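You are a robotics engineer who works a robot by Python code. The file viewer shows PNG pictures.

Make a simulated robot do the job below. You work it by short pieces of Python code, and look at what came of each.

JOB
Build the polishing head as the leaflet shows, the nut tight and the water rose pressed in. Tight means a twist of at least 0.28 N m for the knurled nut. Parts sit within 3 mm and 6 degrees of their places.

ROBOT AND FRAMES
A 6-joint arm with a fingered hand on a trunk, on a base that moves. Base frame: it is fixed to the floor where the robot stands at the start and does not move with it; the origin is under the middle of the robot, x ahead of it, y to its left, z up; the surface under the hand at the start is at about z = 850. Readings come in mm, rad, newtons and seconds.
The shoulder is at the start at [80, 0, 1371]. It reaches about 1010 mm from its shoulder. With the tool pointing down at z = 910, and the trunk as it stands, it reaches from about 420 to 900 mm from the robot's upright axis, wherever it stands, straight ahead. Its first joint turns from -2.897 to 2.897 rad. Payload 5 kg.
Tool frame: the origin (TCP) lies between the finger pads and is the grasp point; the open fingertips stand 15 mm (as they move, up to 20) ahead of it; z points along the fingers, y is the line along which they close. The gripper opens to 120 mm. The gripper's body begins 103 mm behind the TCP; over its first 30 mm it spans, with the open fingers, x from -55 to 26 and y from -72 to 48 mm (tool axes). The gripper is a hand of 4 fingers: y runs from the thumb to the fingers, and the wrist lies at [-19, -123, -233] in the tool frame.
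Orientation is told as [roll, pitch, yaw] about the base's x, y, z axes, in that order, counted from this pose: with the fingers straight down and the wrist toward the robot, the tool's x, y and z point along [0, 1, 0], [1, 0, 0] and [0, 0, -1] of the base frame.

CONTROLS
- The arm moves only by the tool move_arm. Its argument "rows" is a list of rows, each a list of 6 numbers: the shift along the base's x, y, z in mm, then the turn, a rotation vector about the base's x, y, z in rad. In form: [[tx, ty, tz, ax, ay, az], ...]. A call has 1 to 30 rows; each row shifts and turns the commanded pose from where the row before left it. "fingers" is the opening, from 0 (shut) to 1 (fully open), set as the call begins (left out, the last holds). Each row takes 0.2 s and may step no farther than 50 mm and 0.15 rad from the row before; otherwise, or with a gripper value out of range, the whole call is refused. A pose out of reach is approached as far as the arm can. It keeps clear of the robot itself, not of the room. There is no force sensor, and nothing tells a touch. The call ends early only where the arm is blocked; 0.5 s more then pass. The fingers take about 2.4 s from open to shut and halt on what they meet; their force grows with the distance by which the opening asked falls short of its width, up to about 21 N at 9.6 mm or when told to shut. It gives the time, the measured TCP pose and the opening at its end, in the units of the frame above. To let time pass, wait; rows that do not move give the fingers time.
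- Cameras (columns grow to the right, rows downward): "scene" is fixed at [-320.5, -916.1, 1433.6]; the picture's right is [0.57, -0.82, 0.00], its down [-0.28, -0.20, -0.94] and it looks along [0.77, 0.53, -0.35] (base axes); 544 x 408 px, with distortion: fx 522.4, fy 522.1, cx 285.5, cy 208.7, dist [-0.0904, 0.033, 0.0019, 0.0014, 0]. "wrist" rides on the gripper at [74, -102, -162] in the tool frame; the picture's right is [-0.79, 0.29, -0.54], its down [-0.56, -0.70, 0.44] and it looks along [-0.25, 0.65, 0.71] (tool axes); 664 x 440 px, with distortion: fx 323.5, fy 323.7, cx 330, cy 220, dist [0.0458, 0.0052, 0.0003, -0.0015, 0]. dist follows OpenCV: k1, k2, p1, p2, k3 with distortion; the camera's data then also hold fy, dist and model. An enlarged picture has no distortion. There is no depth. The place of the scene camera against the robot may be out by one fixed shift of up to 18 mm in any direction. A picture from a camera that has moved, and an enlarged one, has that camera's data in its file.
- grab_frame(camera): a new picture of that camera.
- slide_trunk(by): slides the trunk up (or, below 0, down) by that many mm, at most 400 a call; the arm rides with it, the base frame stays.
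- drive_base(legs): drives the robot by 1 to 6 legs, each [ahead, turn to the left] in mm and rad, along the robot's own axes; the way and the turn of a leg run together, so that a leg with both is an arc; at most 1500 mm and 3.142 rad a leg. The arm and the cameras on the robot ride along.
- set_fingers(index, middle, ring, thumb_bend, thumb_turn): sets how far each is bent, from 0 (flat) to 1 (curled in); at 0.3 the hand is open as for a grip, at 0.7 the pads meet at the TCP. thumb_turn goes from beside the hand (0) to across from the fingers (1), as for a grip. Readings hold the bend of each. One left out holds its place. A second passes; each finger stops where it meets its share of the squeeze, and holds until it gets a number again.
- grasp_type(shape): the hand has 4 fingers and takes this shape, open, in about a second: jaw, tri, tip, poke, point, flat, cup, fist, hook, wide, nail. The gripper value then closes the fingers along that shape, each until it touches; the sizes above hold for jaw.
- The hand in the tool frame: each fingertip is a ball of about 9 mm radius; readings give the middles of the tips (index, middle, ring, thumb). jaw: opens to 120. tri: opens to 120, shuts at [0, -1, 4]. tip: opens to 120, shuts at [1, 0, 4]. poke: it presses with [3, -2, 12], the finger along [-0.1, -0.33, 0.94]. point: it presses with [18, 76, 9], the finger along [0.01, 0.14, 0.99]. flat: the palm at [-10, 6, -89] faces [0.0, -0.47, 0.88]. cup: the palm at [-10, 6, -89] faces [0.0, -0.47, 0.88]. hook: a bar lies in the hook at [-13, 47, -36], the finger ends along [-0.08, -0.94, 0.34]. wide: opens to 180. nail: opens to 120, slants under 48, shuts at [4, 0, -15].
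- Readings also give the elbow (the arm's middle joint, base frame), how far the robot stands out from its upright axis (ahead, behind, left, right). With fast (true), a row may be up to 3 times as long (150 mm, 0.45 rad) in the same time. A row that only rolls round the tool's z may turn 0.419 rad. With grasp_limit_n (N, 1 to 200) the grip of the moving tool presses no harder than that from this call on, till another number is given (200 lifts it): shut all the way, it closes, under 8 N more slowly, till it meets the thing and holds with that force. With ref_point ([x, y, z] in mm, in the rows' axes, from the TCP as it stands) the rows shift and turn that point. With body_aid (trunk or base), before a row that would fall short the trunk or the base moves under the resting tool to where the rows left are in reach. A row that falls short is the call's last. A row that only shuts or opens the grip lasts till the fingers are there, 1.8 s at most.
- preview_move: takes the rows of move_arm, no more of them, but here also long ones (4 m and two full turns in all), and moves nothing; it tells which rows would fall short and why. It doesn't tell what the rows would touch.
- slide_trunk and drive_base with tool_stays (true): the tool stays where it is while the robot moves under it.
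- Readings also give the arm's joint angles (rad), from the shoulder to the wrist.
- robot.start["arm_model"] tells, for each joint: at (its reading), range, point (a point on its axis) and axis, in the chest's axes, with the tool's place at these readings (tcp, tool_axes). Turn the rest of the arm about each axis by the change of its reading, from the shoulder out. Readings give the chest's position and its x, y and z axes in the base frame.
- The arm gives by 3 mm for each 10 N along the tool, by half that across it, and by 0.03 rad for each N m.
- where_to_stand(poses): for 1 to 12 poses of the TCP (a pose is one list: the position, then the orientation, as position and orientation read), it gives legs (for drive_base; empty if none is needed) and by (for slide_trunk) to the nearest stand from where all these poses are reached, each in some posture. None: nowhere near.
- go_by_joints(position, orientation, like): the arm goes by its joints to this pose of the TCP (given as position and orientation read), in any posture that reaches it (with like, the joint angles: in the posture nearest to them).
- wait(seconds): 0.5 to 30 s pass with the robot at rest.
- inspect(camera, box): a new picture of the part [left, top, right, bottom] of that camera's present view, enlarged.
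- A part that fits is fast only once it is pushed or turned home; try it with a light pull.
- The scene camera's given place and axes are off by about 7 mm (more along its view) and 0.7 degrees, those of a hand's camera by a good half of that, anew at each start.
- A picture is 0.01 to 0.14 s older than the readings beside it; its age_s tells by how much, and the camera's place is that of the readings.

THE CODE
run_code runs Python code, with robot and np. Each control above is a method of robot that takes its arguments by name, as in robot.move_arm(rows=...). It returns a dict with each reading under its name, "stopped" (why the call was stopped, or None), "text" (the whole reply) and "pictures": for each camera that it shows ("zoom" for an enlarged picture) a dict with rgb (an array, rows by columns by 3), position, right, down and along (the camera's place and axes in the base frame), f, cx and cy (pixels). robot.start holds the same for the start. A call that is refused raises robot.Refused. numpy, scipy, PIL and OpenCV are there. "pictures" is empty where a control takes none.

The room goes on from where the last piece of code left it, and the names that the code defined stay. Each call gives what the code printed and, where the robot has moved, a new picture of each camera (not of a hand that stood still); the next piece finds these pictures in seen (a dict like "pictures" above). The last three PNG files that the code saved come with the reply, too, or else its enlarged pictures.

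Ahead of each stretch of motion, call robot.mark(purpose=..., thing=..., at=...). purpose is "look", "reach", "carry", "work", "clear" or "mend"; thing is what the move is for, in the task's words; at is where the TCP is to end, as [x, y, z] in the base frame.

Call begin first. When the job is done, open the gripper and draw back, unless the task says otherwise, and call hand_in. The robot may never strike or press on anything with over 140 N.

Request:
begin()

```text
The code runs in /workdir/runs/start0.
time: 0.0
position: [700.8, 139.7, 1117.3]
orientation: [0.0, 0.0, 0.0]
finger_gap: 119.7
shape: jaw
bend: [0.3, 0.3, 0.3, 0.3, 0.97]
fingertips: [[8.4, 67.9, 4.0], [-13.3, 68.9, 4.6], [-36.5, 68.8, 0.0], [0.4, -69.1, 1.6]]
joint angles: [-0.236, 0.707, 0.0, 1.855, -0.15, -1.927, 0.138]
elbow: [366.8, 70.2, 1084.0]
trunk travel left (down, up): [-650.0, 190.0]
robot x, y, heading: [-0.4, 2.3, 0.003]
stands out: [793.0, 296.0, 338.0, 338.0]
chest position: [0.1, -0.0, 1371.5]
chest axes: [[1.0, 0.0, -0.0001], [0.0, 1.0, 0.0], [0.0001, 0.0, 1.0]]
at 0 s; pictures: scene, wrist
```

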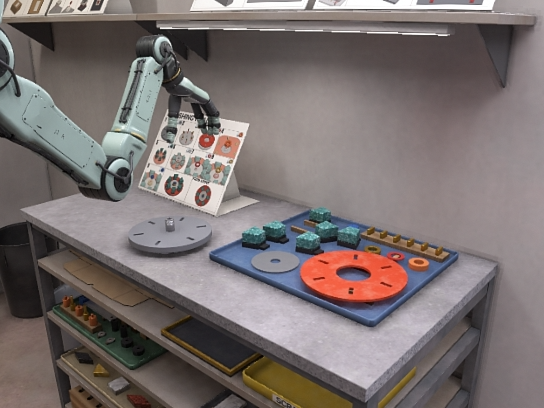

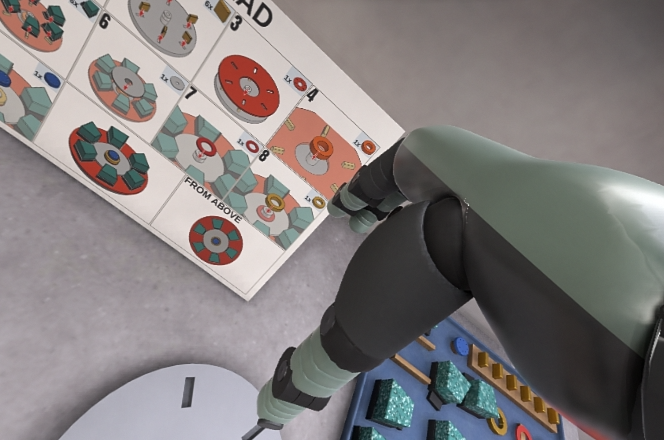

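```python
from PIL import Image
import cv2, json
print({k:(v if k not in('pictures',) else list(v.keys())) for k,v in robot.start.items()})
for c,p in robot.start['pictures'].items():
    print(c,{k:v for k,v in p.items() if k!='rgb'})
def save(p,name,s=1):
    im=Image.fromarray(np.asarray(p['rgb']).astype(np.uint8))
    if s!=1: im=im.resize((int(im.width*s),int(im.height*s)),Image.LANCZOS)
    im.save(name)
r=robot.inspect(camera='scene',box=[130,100,260,220]); save(r['pictures']['zoom'],'a.png'); print(r['pictures']['zoom']['rgb'].shape,{k:v for k,v in r['pictures']['zoom'].items() if k!='rgb'})
r=robot.inspect(camera='wrist',box=[0,0,220,200]); save(r['pictures']['zoom'],'b.png')
r=robot.inspect(camera='wrist',box=[150,0,400,300]); save(r['pictures']['zoom'],'c.png')
```

```text
{'stopped': None, 'text': 'time: 0.0\nposition: [700.8, 139.7, 1117.3]\norientation: [0.0, 0.0, 0.0]\nfinger_gap: 119.7\nshape: jaw\nbend: [0.3, 0.3, 0.3, 0.3, 0.97]\nfingertips: [[8.4, 67.9, 4.0], [-13.3, 68.9, 4.6], [-36.5, 68.8, 0.0], [0.4, -69.1, 1.6]]\njoint angles: [-0.236, 0.707, 0.0, 1.855, -0.15, -1.927, 0.138]\nelbow: [366.8, 70.2, 1084.0]\ntrunk travel left (down, up): [-650.0, 190.0]\nrobot x, y, heading: [-0.4, 2.3, 0.003]\nstands out: [793.0, 296.0, 338.0, 338.0]\nchest position: [0.1, -0.0, 1371.5]\nchest axes: [[1.0, 0.0, -0.0001], [0.0, 1.0, 0.0], [0.0001, 0.0, 1.0]]', 'time': 0.0, 'position': [700.8, 139.7, 1117.3], 'orientation': [0.0, 0.0, 0.0], 'finger_gap': 119.7, 'shape': 'jaw', 'bend': [0.3, 0.3, 0.3, 0.3, 0.97], 'fingertips': [[8.4, 67.9, 4.0], [-13.3, 68.9, 4.6], [-36.5, 68.8, 0.0], [0.4, -69.1, 1.6]], 'joint angles': [-0.236, 0.707, 0.0, 1.855, -0.15, -1.927, 0.138], 'elbow': [366.8, 70.2, 1084.0], 'trunk travel left (down, up)': [-650.0, 190.0], 'robot x, y, heading':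 [-0.4, 2.3, 0.003], 'stands out': [793.0, 296.0, 338.0, 338.0], 'chest position': [0.1, -0.0, 1371.5], 'chest axes': [[1.0, 0.0, -0.0001], [0.0, 1.0, 0.0], [0.0001, 0.0, 1.0]], 'pictures': ['scene', 'wrist'], 'arm_model': {'at': [-0.23649, 0.70738, 0.0, 1.85598, -0.1508, -1.92737, 0.13718], 'range': [[-2.86234, 2.86234], [-1.15192, 2.16421], [0.0, 0.0], [0.03491, 2.56563], [-2.86234, 2.86234], [-2.00713, 2.00713], [-3.00197, 3.00197]], 'point': [[79.8, -0.1, 105.1], [79.9, -0.1, 0.1], [157.0, 18.5, -92.8], [365.7, 68.8, -284.2], [455.0, 90.3, -214.3], [577.8, 119.9, -20.7], [619.9, 119.9, -76.6]], 'axis': [[0.0001, 0.0, -1.0], [0.2343, -0.9722, 0.0], [0.0, 0.0, 0.0], [0.2343, -0.9722, 0.0], [0.5313, 0.128, 0.8375], [0.1093, -0.9906, 0.0821], [0.6018, 0.0002, -0.7986]], 'slides': [False, False, False, False, False, False, False], 'tcp': [700.7, 139.4, -253.7], 'tool_axes': [[-0.0001, 1.0, 0.0002], [1.0, 0.0001, 0.0], [0.0, 0.0002, -1.0]]}}
scene {'position': array([-320.5, -916.1, 1433.6]), 'right': array([ 0.5688, -0.8225,  0.    ]), 'down': array([-0.2849, -0.1971, -0.9381]), 'along': array([ 0.7715,  0.5336, -0.3464]), 'f': 522.4, 'cx': 285.5, 'cy': 208.7, 'fy': 522.1, 'dist': array([-0.0904,  0.033 ,  0.0019,  0.0014,  0.    ]), 'model': 'radial', 'age_s': 0.034}
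wrist {'position': array([ 599.9,  212. , 1278.2]), 'right': array([ 0.2888, -0.7888,  0.5425]), 'down': array([-0.7006, -0.5604, -0.4418]), 'along': array([ 0.6525, -0.2524, -0.7144]), 'f': 323.5, 'cx': 330.0, 'cy': 220.0, 'fy': 323.7, 'dist': array([ 0.0458,  0.0052,  0.0003, -0.0015,  0.    ]), 'model': 'radial', 'age_s': 0.038}
(410, 544, 3) {'position': array([-320.5, -916.1, 1433.6]), 'right': array([ 0.5688, -0.8225,  0.    ]), 'down': array([-0.2849, -0.1971, -0.9381]), 'along': array([ 0.7715,  0.5336, -0.3464]), 'f': 1759.0, 'cx': 580.3, 'cy': 371.4, 'age_s': 0.034}
at 0 s; pictures: a.png, b.png, c.png
```

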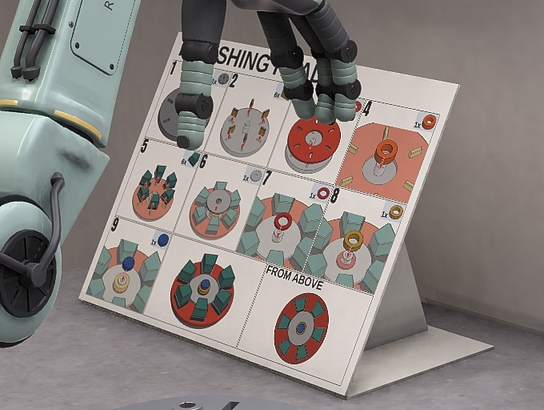

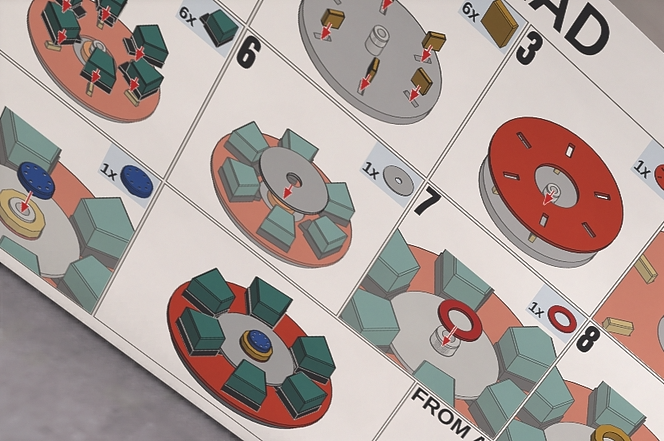

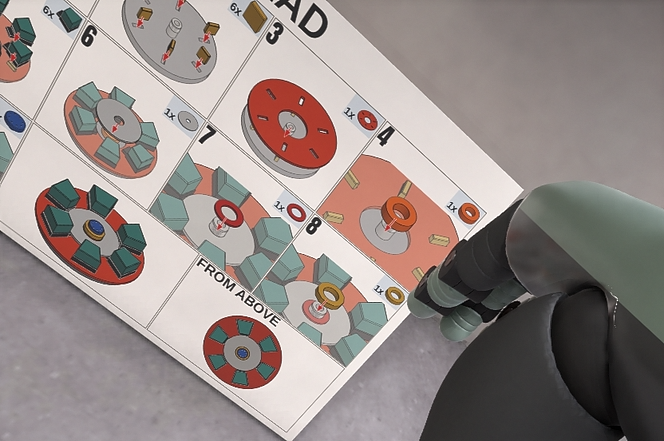

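```python
def Z(cam,box,name,s=1):
    r=robot.inspect(camera=cam,box=box); p=r['pictures']['zoom']; save(p,name,s); return p
Z('wrist',[90,0,220,85],'a.png',1.4)
Z('wrist',[200,30,330,130],'b.png',1.4)
Z('wrist',[260,95,390,200],'c.png',1.4)
```

```text
at 0 s; pictures: a.png, b.png, c.png
```

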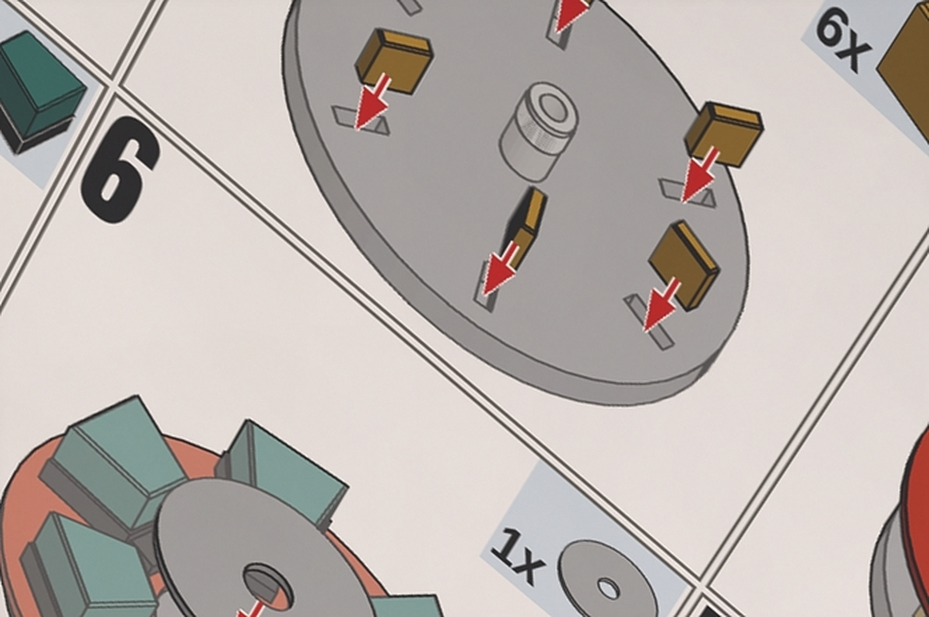

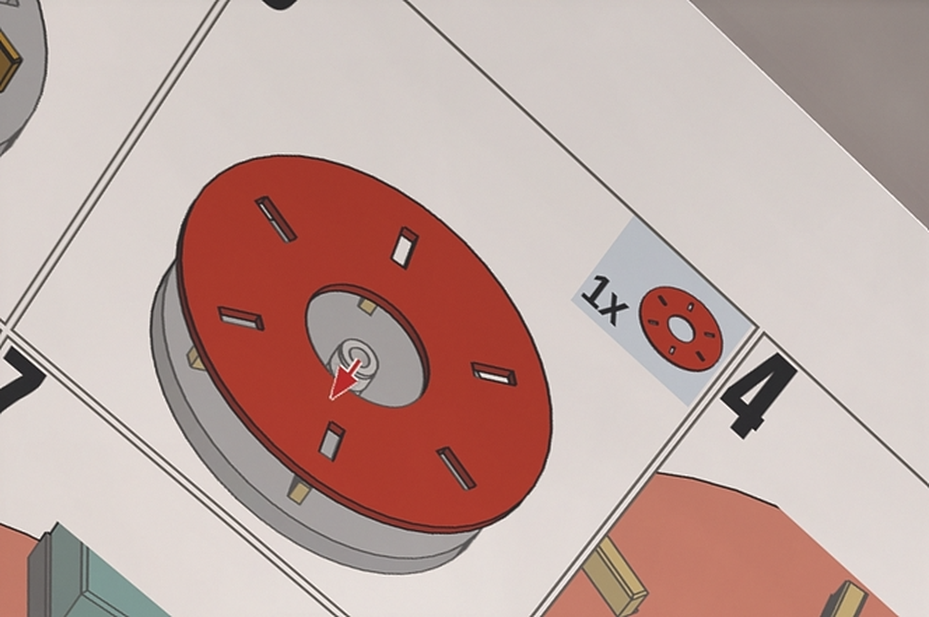

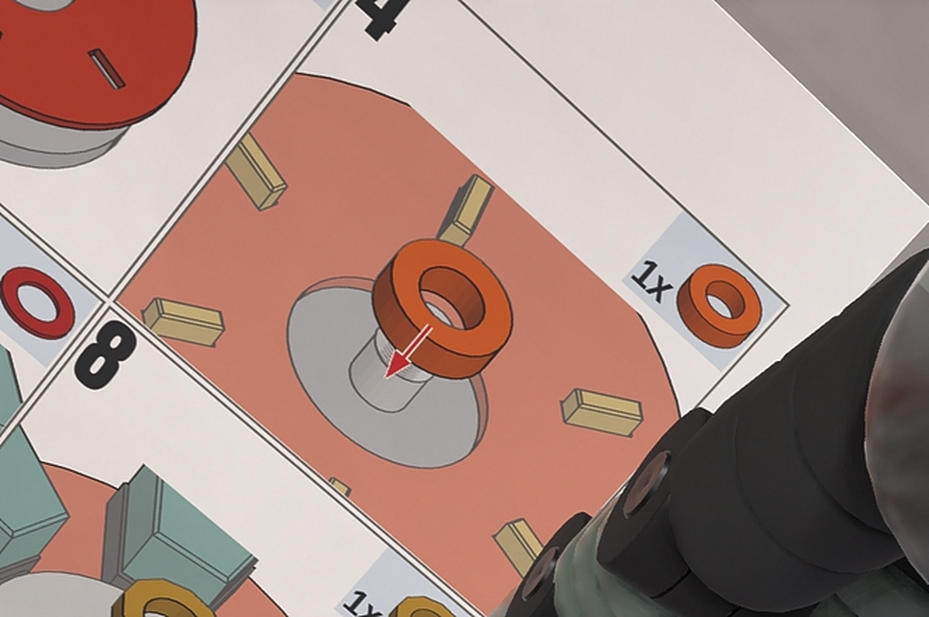

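```python
Z('scene',[120,195,220,270],'a.png',1.8)
Z('scene',[215,195,365,300],'b.png',1.8)
Z('scene',[330,205,465,310],'c.png',1.8)
```

```text
at 0 s; pictures: a.png, b.png, c.png
```

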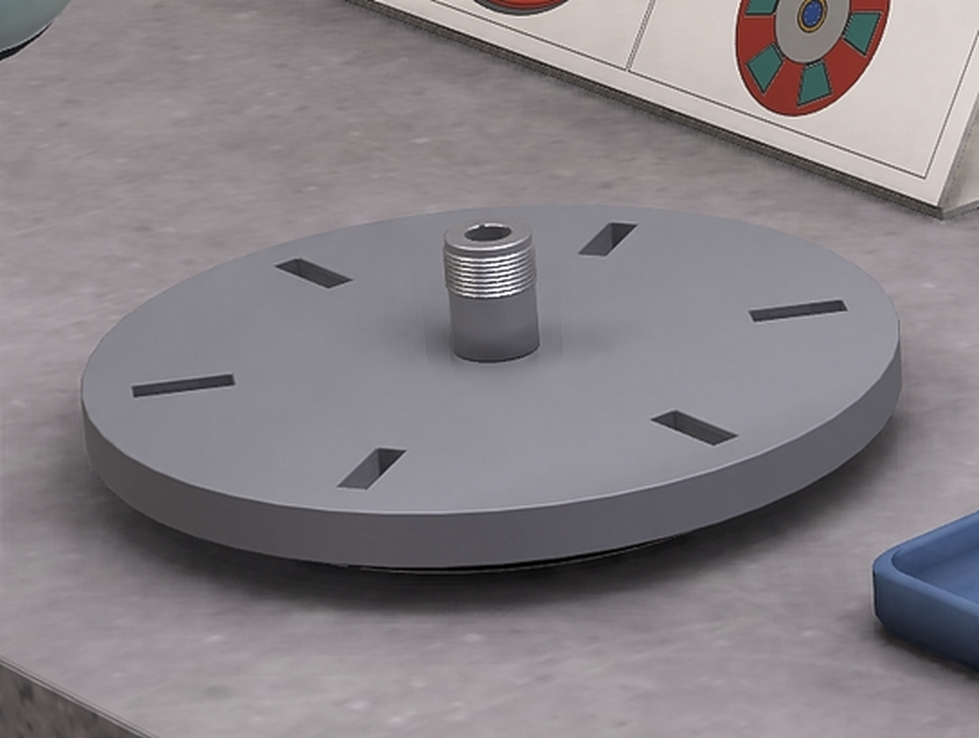

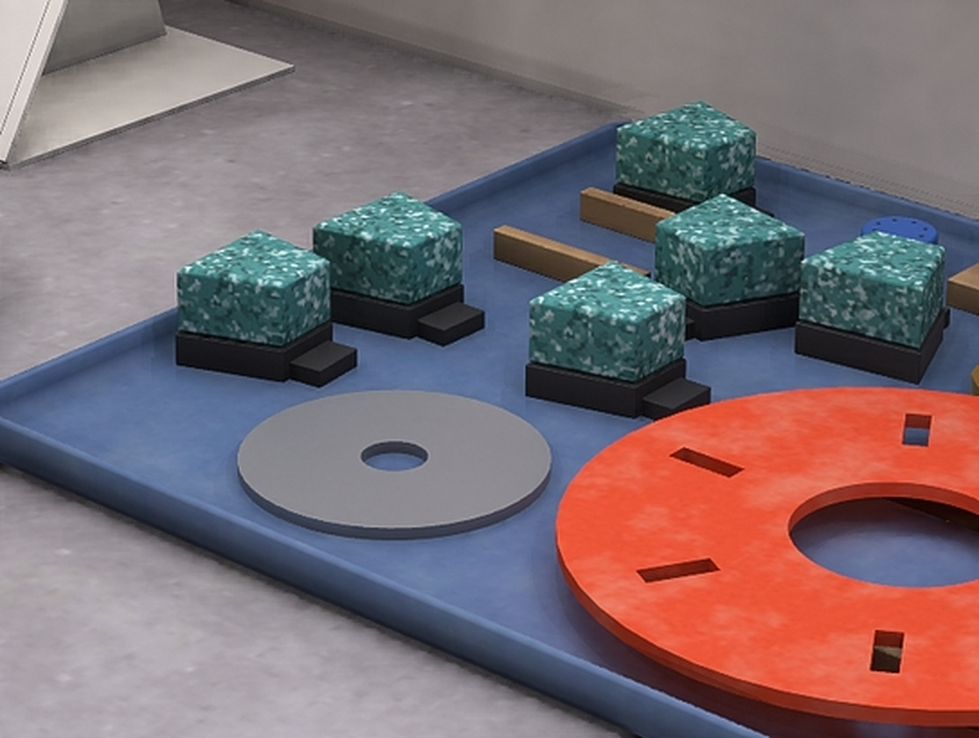

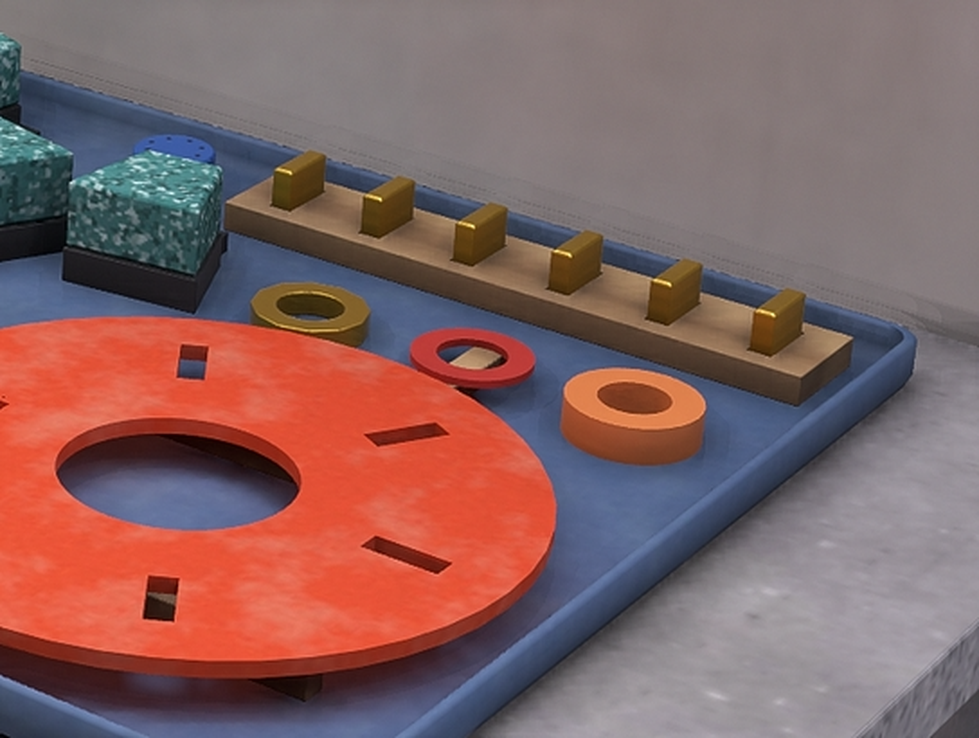

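```python
Z('wrist',[0,0,100,70],'a.png',1.4)
Z('wrist',[0,55,90,145],'b.png',1.4)
Z('wrist',[55,105,165,205],'c.png',1.4)
```

```text
at 0 s; pictures: a.png, b.png, c.png
```

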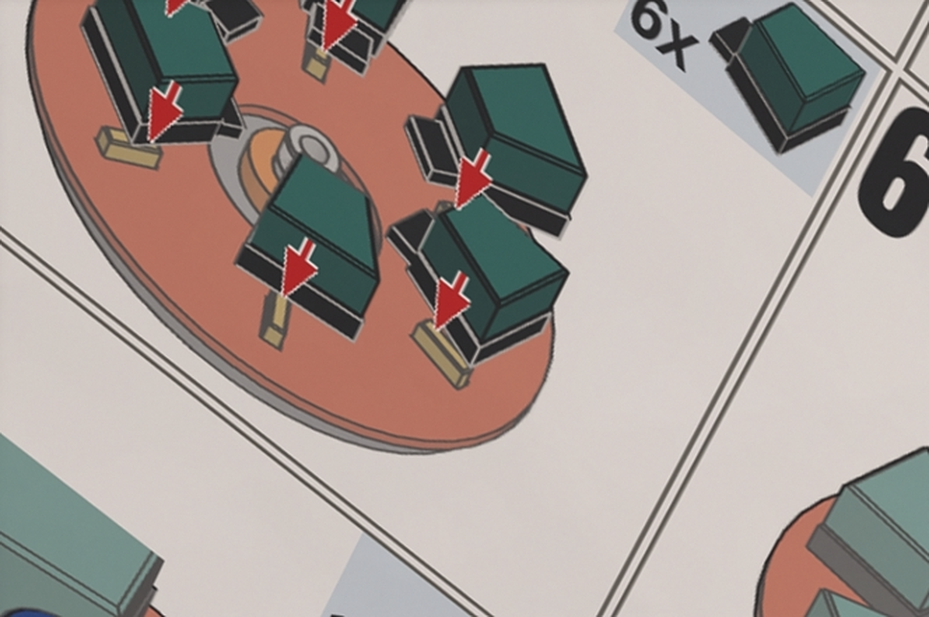

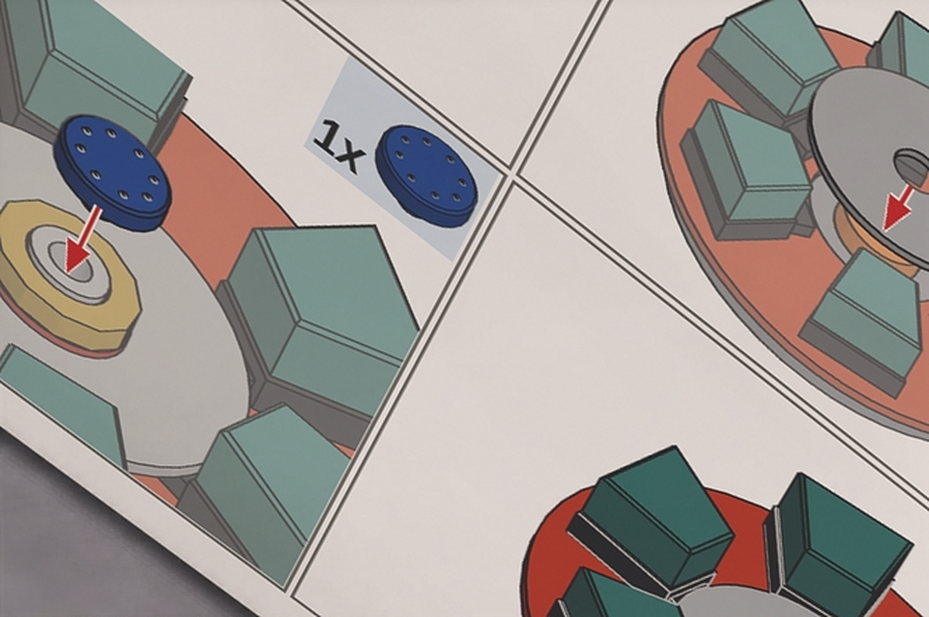

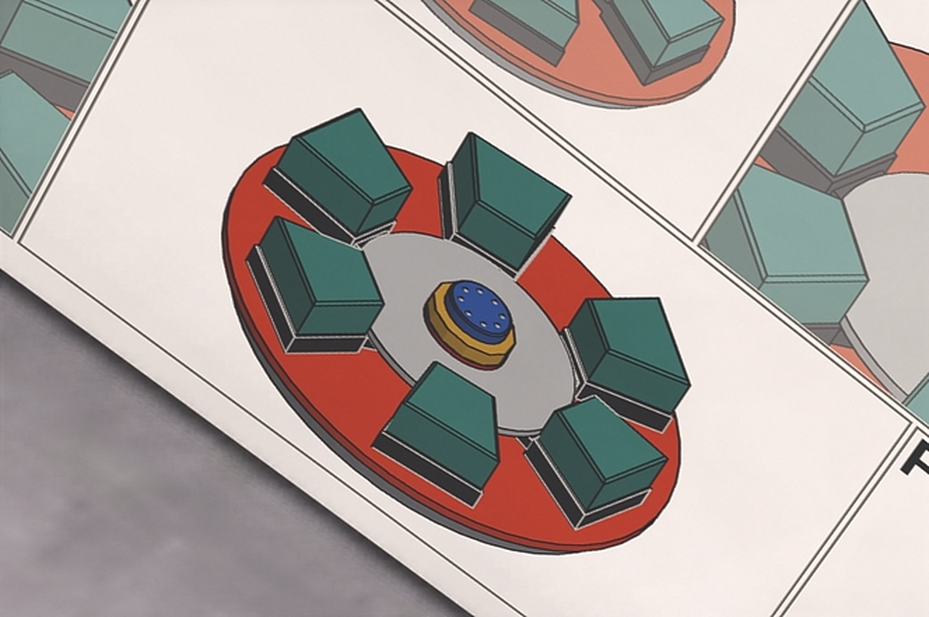

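```python
Z('scene',[145,108,225,168],'a.png',1.8)
Z('wrist',[170,195,265,280],'b.png',1.4)
Z('wrist',[150,100,335,255],'c.png',1.6)
```

```text
at 0 s; pictures: a.png, b.png, c.png
```

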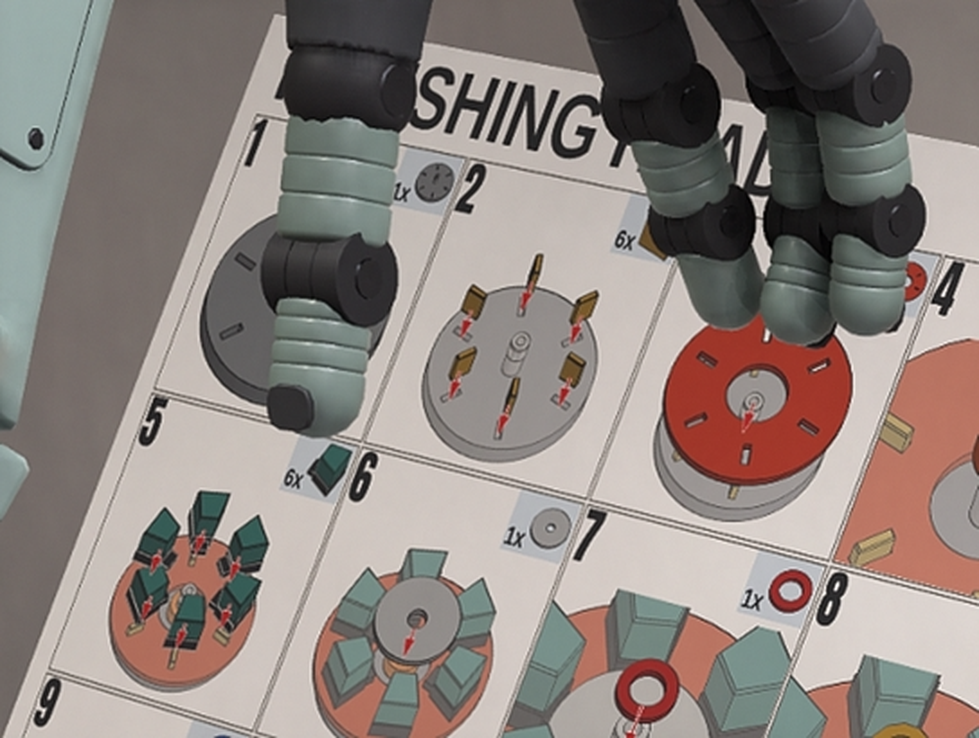

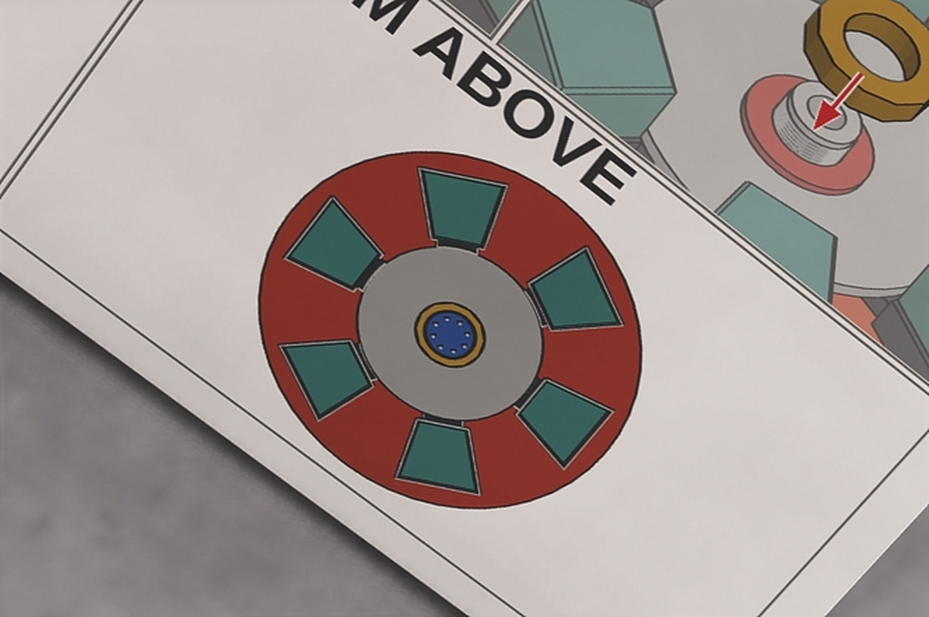

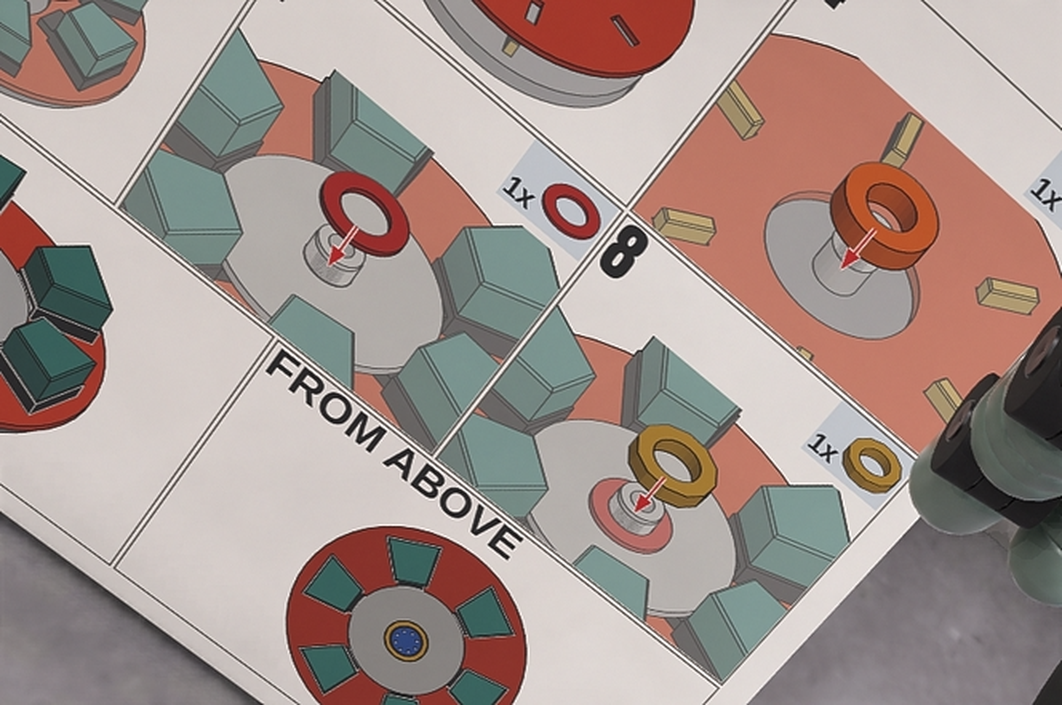

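```python
Z('wrist',[350,320,580,440],'a.png',1.6)
Z('wrist',[60,340,290,440],'b.png',1.4)
Z('scene',[136,160,200,215],'c.png',1.8)
```

```text
at 0 s; pictures: a.png, b.png, c.png
```

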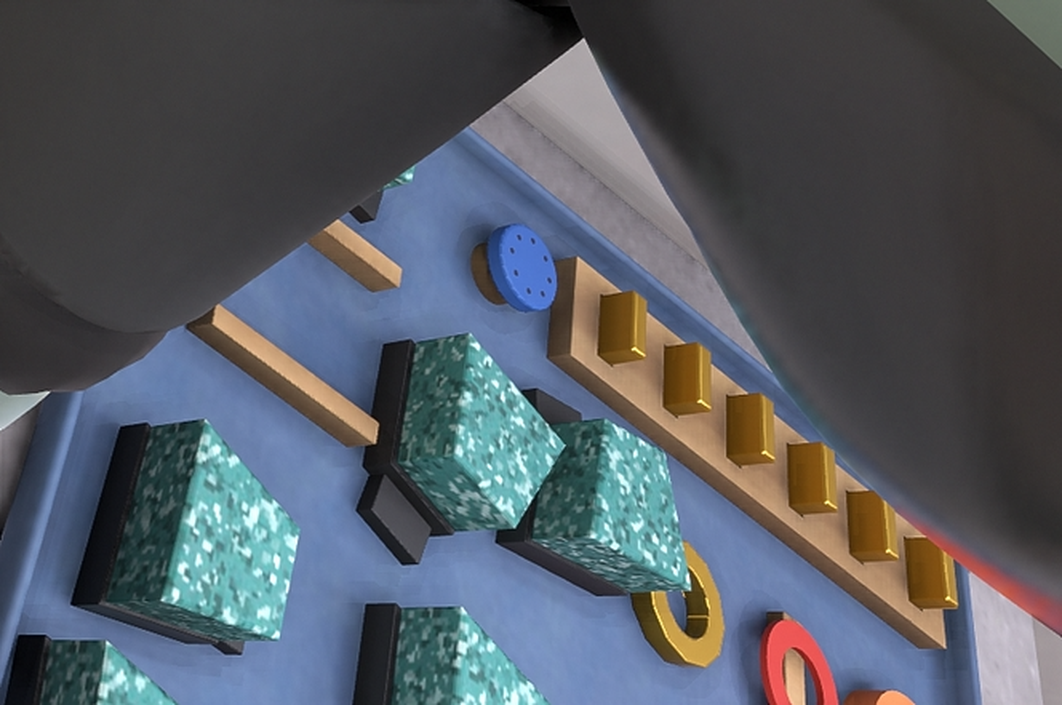

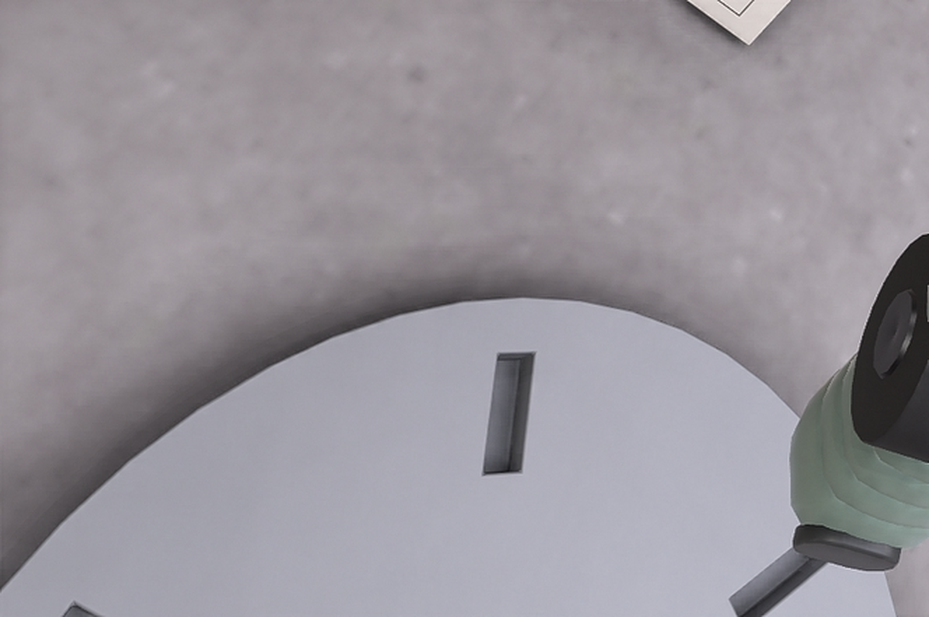

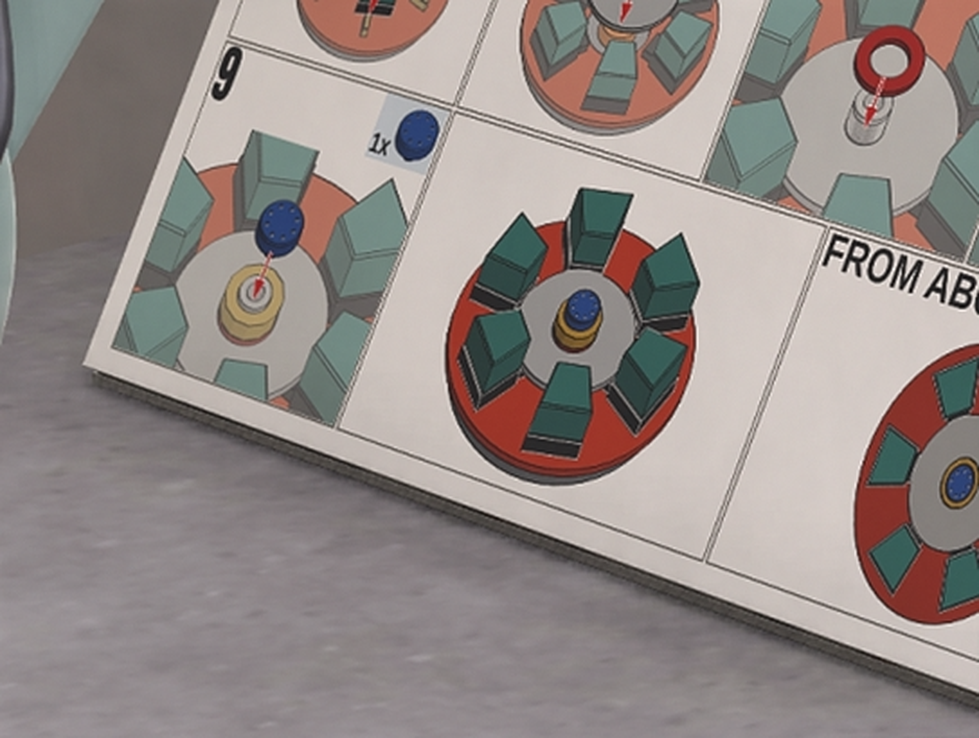

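```python
import numpy as np, cv2, pickle, os
from scipy.spatial.transform import Rotation as Rot
from scipy.optimize import least_squares
from PIL import ImageDraw
np.set_printoptions(precision=2,suppress=True,linewidth=160)
def camR(p):
    R=np.array([p['right'],p['down'],p['along']],float).T
    U,_,Vt=np.linalg.svd(R); return U@Vt
def ray0(p,u,v):
    if 'dist' in p and p.get('dist') is not None:
        K=np.array([[p['f'],0,p['cx']],[0,p.get('fy',p['f']),p['cy']],[0,0,1]])
        x,y=cv2.undistortPoints(np.array([[[u,v]]],float),K,np.array(p['dist'],float))[0,0]
    else: x,y=(u-p['cx'])/p['f'],(v-p['cy'])/p['f']
    d=camR(p)@np.array([x,y,1.]); return np.array(p['position'],float),d/np.linalg.norm(d)
def hit0(p,u,v,z):
    o,d=ray0(p,u,v); return o+d*(z-o[2])/d[2]
S0=robot.start['pictures']['scene']; W0=robot.start['pictures']['wrist']
for n,(u,v,z) in dict(plate=(170,231,875),tabFL=(21,210,850),tabFR=(365,392,850),tabBR=(497,264,850),trayFL=(209,255,860),trayFR=(372,323,860),trayBR=(459,253,860),trayBL=(315,208,860),
   red=(353,273,870),grey=(275,261,858),orange=(418,261,868),washer=(396,255,865),nut=(372,248,865),key1=(371,228,880),key6=(440,248,880),rose=(353,226,875),
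   s1=(253,232,890),s2=(274,226,890),s3=(308,237,890),s4=(327,227,890),s5=(349,232,890),s6=(320,211,890),leafBR=(216,216,850),leafBL=(138,188,850)).items():
    print(n,hit0(S0,u,v,z))
import inspect as _i
print([m for m in dir(robot) if not m.startswith('_')])
```

```text
plate [593.98 106.85 875.  ]
tabFL [476.74 692.16 850.  ]
tabFR [ 330.76 -626.24  850.  ]
tabBR [ 952.15 -687.36  850.  ]
trayFL [563.92 -66.1  860.  ]
trayFR [ 513.3  -549.36  860.  ]
trayBR [ 940.63 -591.66  860.  ]
trayBL [1015.72 -106.09  860.  ]
red [ 667.39 -424.81  870.  ]
grey [ 635.56 -222.92  858.  ]
orange [ 818.86 -525.88  868.  ]
washer [ 826.35 -464.33  865.  ]
nut [ 830.58 -394.98  865.  ]
key1 [ 920.4  -347.45  880.  ]
key6 [ 898.95 -552.91  880.  ]
rose [ 916.05 -293.59  875.  ]
s1 [ 692.25 -109.72  890.  ]
s2 [ 758.88 -131.06  890.  ]
s3 [ 747.64 -249.04  890.  ]
s4 [ 835.72 -254.92  890.  ]
s5 [ 838.71 -321.47  890.  ]
s6 [ 932.27 -174.22  890.  ]
leafBR [802.32 123.56 850.  ]
leafBL [853.17 550.09 850.  ]
['Refused', 'start']
at 0 s; pictures: none, as the robot has not moved
```

```python
import time
def proj0(p,X):
    X=np.atleast_2d(np.array(X,float)); c=(X-np.array(p['position']))@camR(p)
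    x=c[:,0]/c[:,2]; y=c[:,1]/c[:,2]
    if p.get('dist') is not None:
        k1,k2,p1,p2,k3=p['dist']; r2=x*x+y*y; g=1+k1*r2+k2*r2*r2+k3*r2**3
        x,y=x*g+2*p1*x*y+p2*(r2+2*x*x), y*g+p1*(r2+2*y*y)+2*p2*x*y
    return np.stack([p['f']*x+p['cx'],p.get('fy',p['f'])*y+p['cy']],1)
def zoom(cam,box):
    r=robot.inspect(camera=cam,box=[float(b) for b in box]); p=r['pictures']['zoom']; p['cam']=cam; return p
def ortho(p,z,c,half,s=4,name=None,step=10,pj=None):
    pj=pj or proj0
    hx,hy=(half,half) if np.isscalar(half) else half
    xs=c[0]+hx-np.arange(int(2*hx*s))/s; ys=c[1]+hy-np.arange(int(2*hy*s))/s
    XX,YY=np.meshgrid(xs,ys,indexing='ij')
    uv=pj(p,np.stack([XX.ravel(),YY.ravel(),np.full(XX.size,z)],1)).astype(np.float32)
    im=cv2.remap(np.asarray(p['rgb']).astype(np.uint8),uv[:,0].reshape(XX.shape),uv[:,1].reshape(XX.shape),cv2.INTER_CUBIC)
    I=Image.fromarray(im); d=ImageDraw.Draw(I,'RGBA')
    if step:
        for x in np.arange(np.ceil((c[0]-hx)/step)*step,c[0]+hx,step):
            r=(c[0]+hx-x)*s; d.line([0,r,I.width,r],fill=(255,255,0,60)); d.text((2,r-5),'%d'%x,fill=(255,255,255,255))
        for y in np.arange(np.ceil((c[1]-hy)/step)*step,c[1]+hy,step):
            q=(c[1]+hy-y)*s; d.line([q,0,q,I.height],fill=(255,255,0,60)); d.text((q-10,2),'%d'%y,fill=(255,255,255,255))
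    if name: I.save(name)
    return I
t=time.time()
SP=zoom('scene',[124,198,216,266]); print(time.time()-t, SP['f'],SP['rgb'].shape)
ortho(SP,875,[594,107],130,4,'a.png',20)
save(SP,'b.png',2)
WP=zoom('wrist',[100,350,290,440]); ortho(WP,875,[594,107],130,4,'c.png',20)
```

```text
0.5038776397705078 3039.0 (410, 544, 3)
at 0 s; pictures: a.png, b.png, c.png
```

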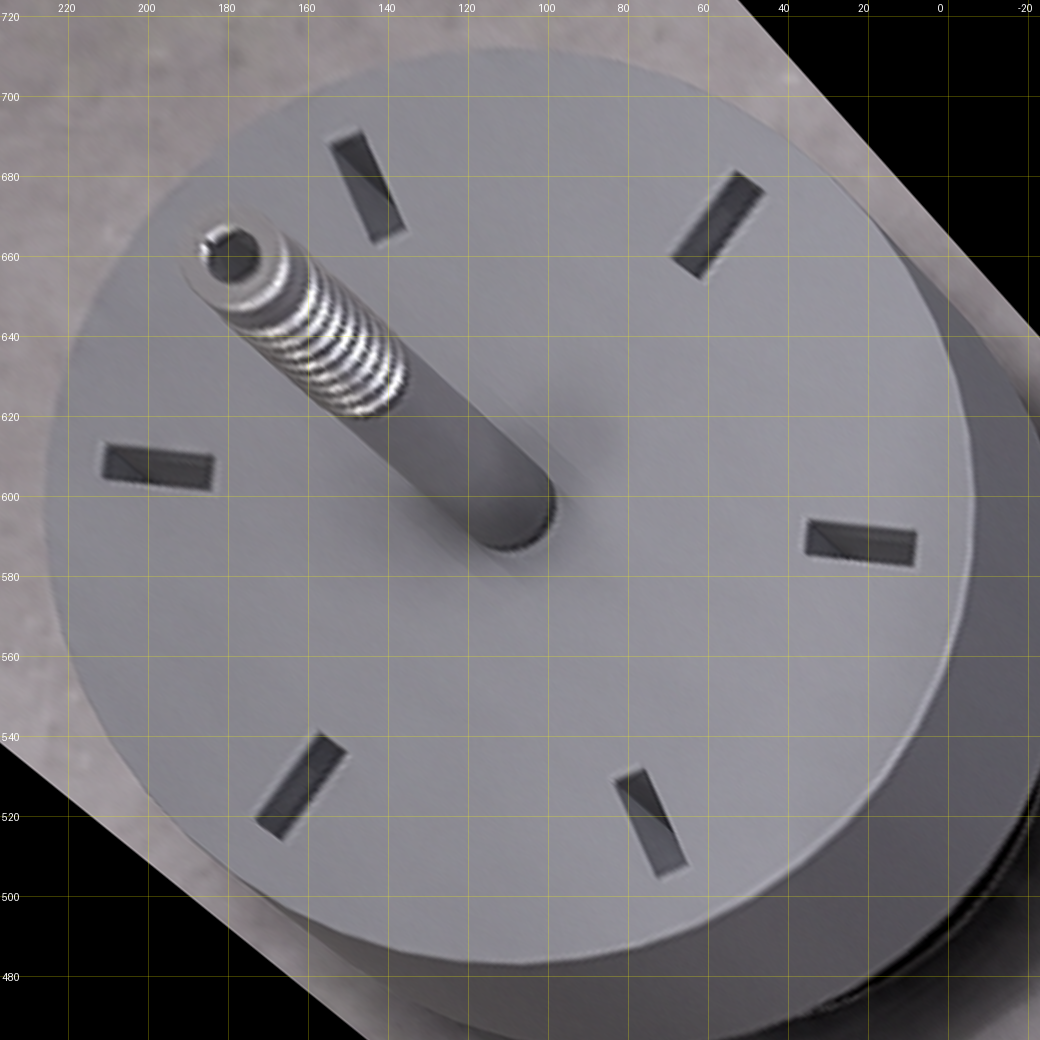

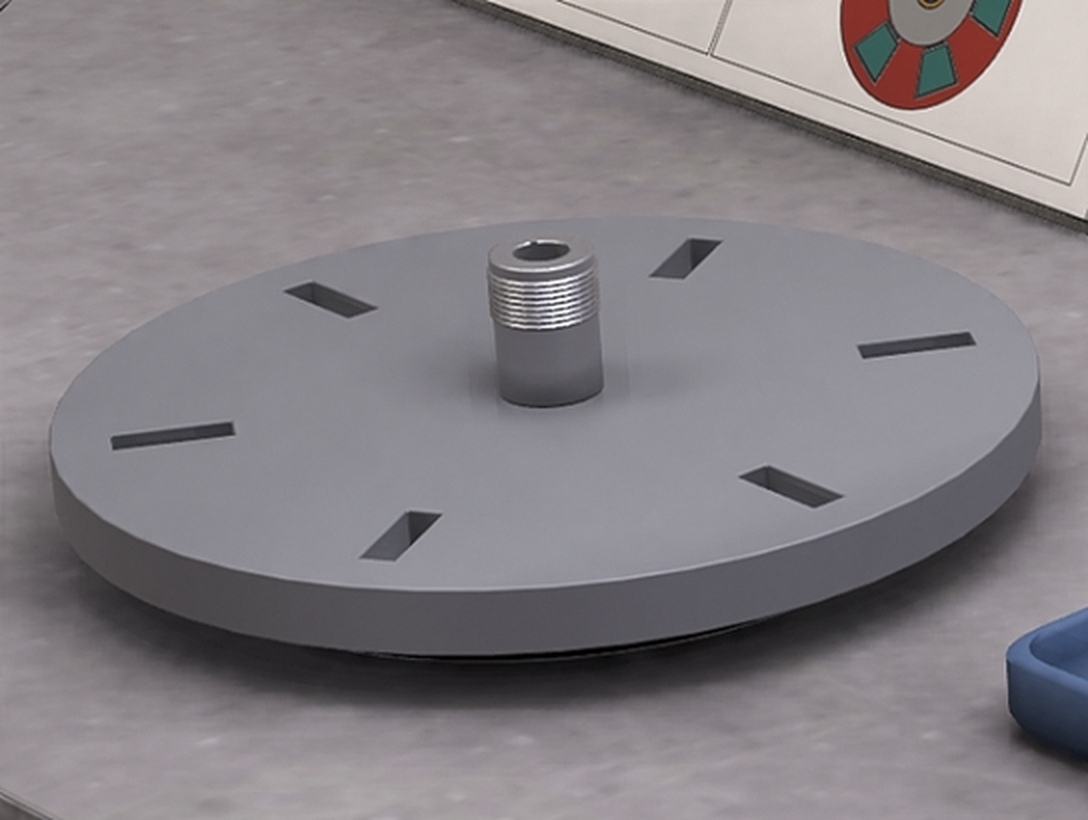

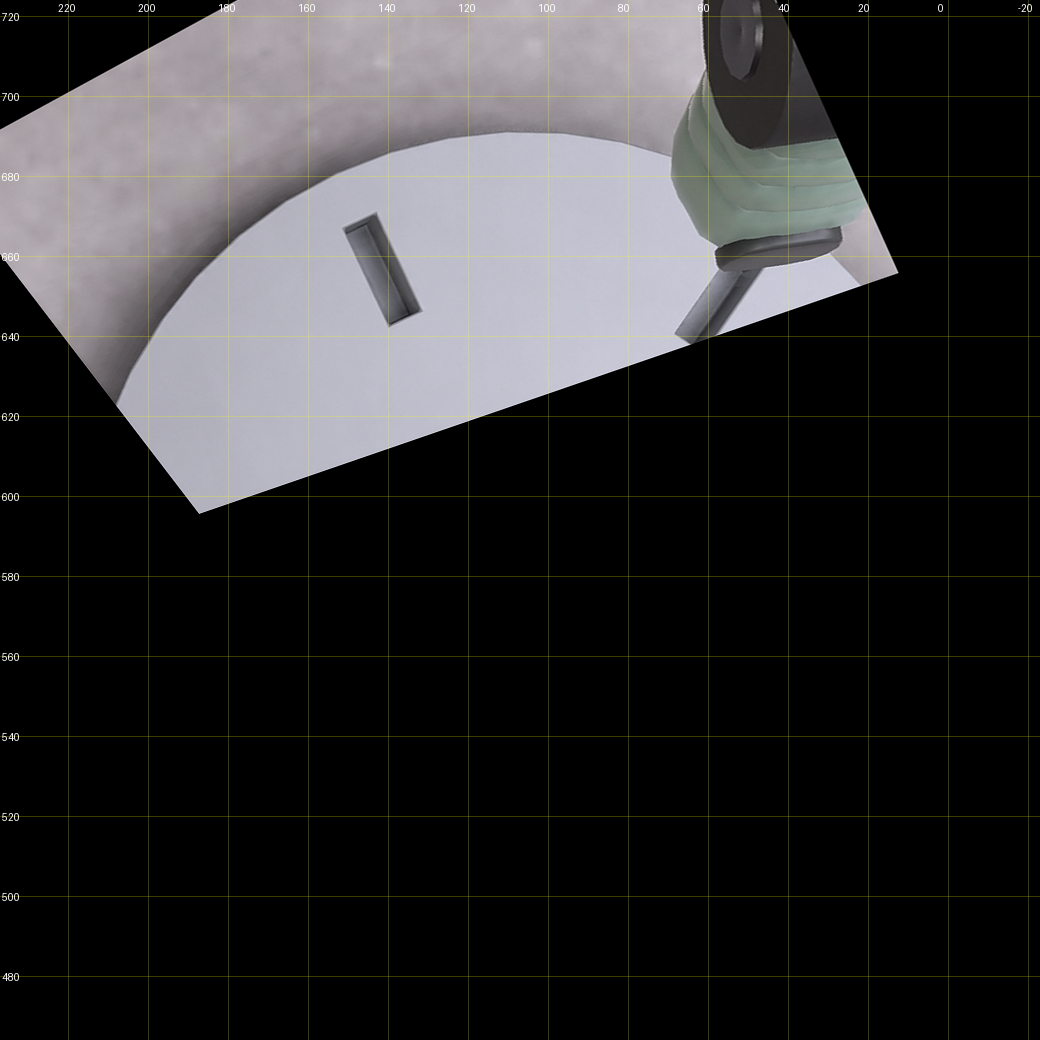

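```python
AM=robot.start['arm_model']
q0=np.array(AM['at']); AP=np.array(AM['point']); AX=np.array(AM['axis']); RNG=np.array(AM['range'])
R00=np.array([[0,1,0],[1,0,0],[0,0,-1.]]).T
def Rori(o): return Rot.from_euler('xyz',o).as_matrix()@R00
def oriR(R): return Rot.from_matrix(R@R00.T).as_euler('xyz')
def fk(q):
    R=np.eye(3); t=np.zeros(3); pts=[]
    for i in range(7):
        pts.append(R@AP[i]+t)
        if i==2: continue
        a=AX[i]/np.linalg.norm(AX[i]); Ri=Rot.from_rotvec(a*(q[i]-q0[i])).as_matrix()
        t=R@(AP[i]-Ri@AP[i])+t; R=R@Ri
    return R@np.array(AM['tcp'])+t, R@np.array(AM['tool_axes']).T, pts
print(fk(q0)[:2])
d=np.radians
for name,poses in dict(
  keys_thick=[[905,-345,885,0,0,d(-96)],[885,-550,885,0,0,d(-96)],[580,105,890,0,0,0]],
  keys_len=[[905,-345,885,0,0,d(-6)],[885,-550,885,0,0,d(-6)],[580,105,890,0,0,0]],
  k1=[[905,-345,885,0,0,d(-6)]],k6=[[885,-550,885,0,0,d(-6)]]).items():
    try:
        r=robot.where_to_stand(poses=poses); print(name,r['text'])
    except Exception as e: print(name,e)
```

```text
(array([ 700.7,  139.4, -253.7]), array([[-0.,  1.,  0.],
       [ 1.,  0.,  0.],
       [ 0.,  0., -1.]]))
keys_thick legs: None
by: None
keys_len legs: [[0.0, -1.25], [237.2, 0.0], [0.0, 1.25]]
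by: -100.0
k1 legs: [[0.0, -1.25], [237.2, 0.0], [0.0, 1.25]]
by: -200.0
k6 legs: [[0.0, -1.25], [237.2, 0.0], [0.0, 1.25]]
by: -200.0
at 0 s; pictures: scene, wrist
```

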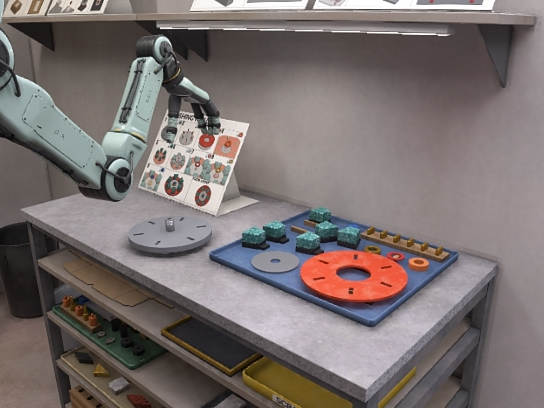

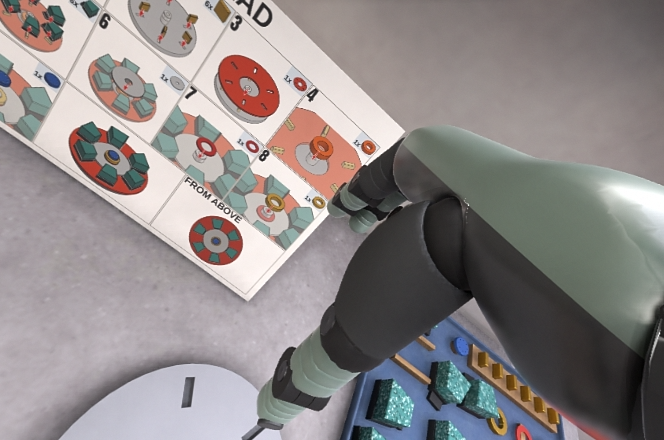

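```python
def mosaic(cam,box,S=4):
    """pinhole mosaic at S times the camera's scale"""
    W,H=(544,408) if cam=='scene' else (664,440)
    tw,th=W/S,H/S
    l,t,r_,b=box
    nx=max(1,int(np.ceil((r_-l-tw)/(tw*0.85)))+1); ny=max(1,int(np.ceil((b-t-th)/(th*0.85)))+1)
    tiles=[]
    for cx_ in (np.linspace(l+tw/2,r_-tw/2,nx) if nx>1 else [(l+r_)/2]):
        for cy_ in (np.linspace(t+th/2,b-th/2,ny) if ny>1 else [(t+b)/2]):
            cx_=min(max(cx_,tw/2),W-tw/2); cy_=min(max(cy_,th/2),H-th/2)
            tiles.append(zoom(cam,[cx_-tw/2,cy_-th/2,cx_+tw/2,cy_+th/2]))
    f=np.median([p['f'] for p in tiles])
    x0=min(-p['cx']/p['f'] for p in tiles); x1=max((p['rgb'].shape[1]-p['cx'])/p['f'] for p in tiles)
    y0=min(-p['cy']/p['f'] for p in tiles); y1=max((p['rgb'].shape[0]-p['cy'])/p['f'] for p in tiles)
    Wm,Hm=int((x1-x0)*f),int((y1-y0)*f); cx,cy=-x0*f,-y0*f
    acc=np.zeros((Hm,Wm,3),np.float32); ws=np.zeros((Hm,Wm),np.float32)
    for p in tiles:
        k=f/p['f']; M=np.array([[k,0,cx-k*p['cx']],[0,k,cy-k*p['cy']]])
        h,w=p['rgb'].shape[:2]
        wy=np.minimum(np.arange(h),h-1-np.arange(h)); wx=np.minimum(np.arange(w),w-1-np.arange(w))
        wt=np.clip(np.minimum.outer(wy,wx)-1,0,25).astype(np.float32)
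        a=cv2.warpAffine(np.asarray(p['rgb']).astype(np.float32),M,(Wm,Hm),flags=cv2.INTER_CUBIC); ww=cv2.warpAffine(wt,M,(Wm,Hm))
        acc+=a*ww[...,None]; ws+=ww
    out=dict(tiles[0]); out.update(rgb=np.clip(acc/np.maximum(ws,1e-6)[...,None],0,255).astype(np.uint8),f=f,cx=cx,cy=cy)
    out['spread']=np.ptp([p['position'] for p in tiles],axis=0).max(), np.ptp([p['along'] for p in tiles],axis=0).max()
    return out
t=time.time()
SM0=mosaic('scene',[110,80,480,335],6); print(SM0['rgb'].shape,SM0['spread'],time.time()-t)
WM0=mosaic('wrist',[0,0,664,440],4); print(WM0['rgb'].shape,WM0['spread'],time.time()-t)
WM0['tcp']=np.array(robot.start['position']); WM0['ori']=np.array(robot.start['orientation'])
pickle.dump((SM0,WM0),open('m0.pkl','wb'))
def crop(p,box,name,s=1,grid=0):
    l,t,r,b=[int(x) for x in box]
    I=Image.fromarray(p['rgb']).crop((l,t,r,b)).resize((int((r-l)*s),int((b-t)*s)),Image.BICUBIC)
    if grid:
        dr=ImageDraw.Draw(I,'RGBA')
        for u in range(-(-l//grid)*grid,r,grid): dr.line([(u-l+.5)*s,0,(u-l+.5)*s,I.height],fill=(255,255,0,50)); dr.text(((u-l)*s+2,2),str(u),fill=(255,255,0,255))
        for v in range(-(-t//grid)*grid,b,grid): dr.line([0,(v-t+.5)*s,I.width,(v-t+.5)*s],fill=(255,255,0,50)); dr.text((2,(v-t)*s+2),str(v),fill=(255,255,0,255))
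    if name: I.save(name)
    return I
crop(SM0,[550,700,2250,1560],'a.png',0.9,100)
ortho(SM0,890,[790,-330],(220,280),2.4,'b.png',20)
```

```text
(1542, 2233, 3) (np.float64(0.0), np.float64(0.0)) 15.545313596725464
(1756, 2613, 3) (np.float64(0.0), np.float64(0.0)) 34.72084641456604
at 0 s; pictures: a.png, b.png
```

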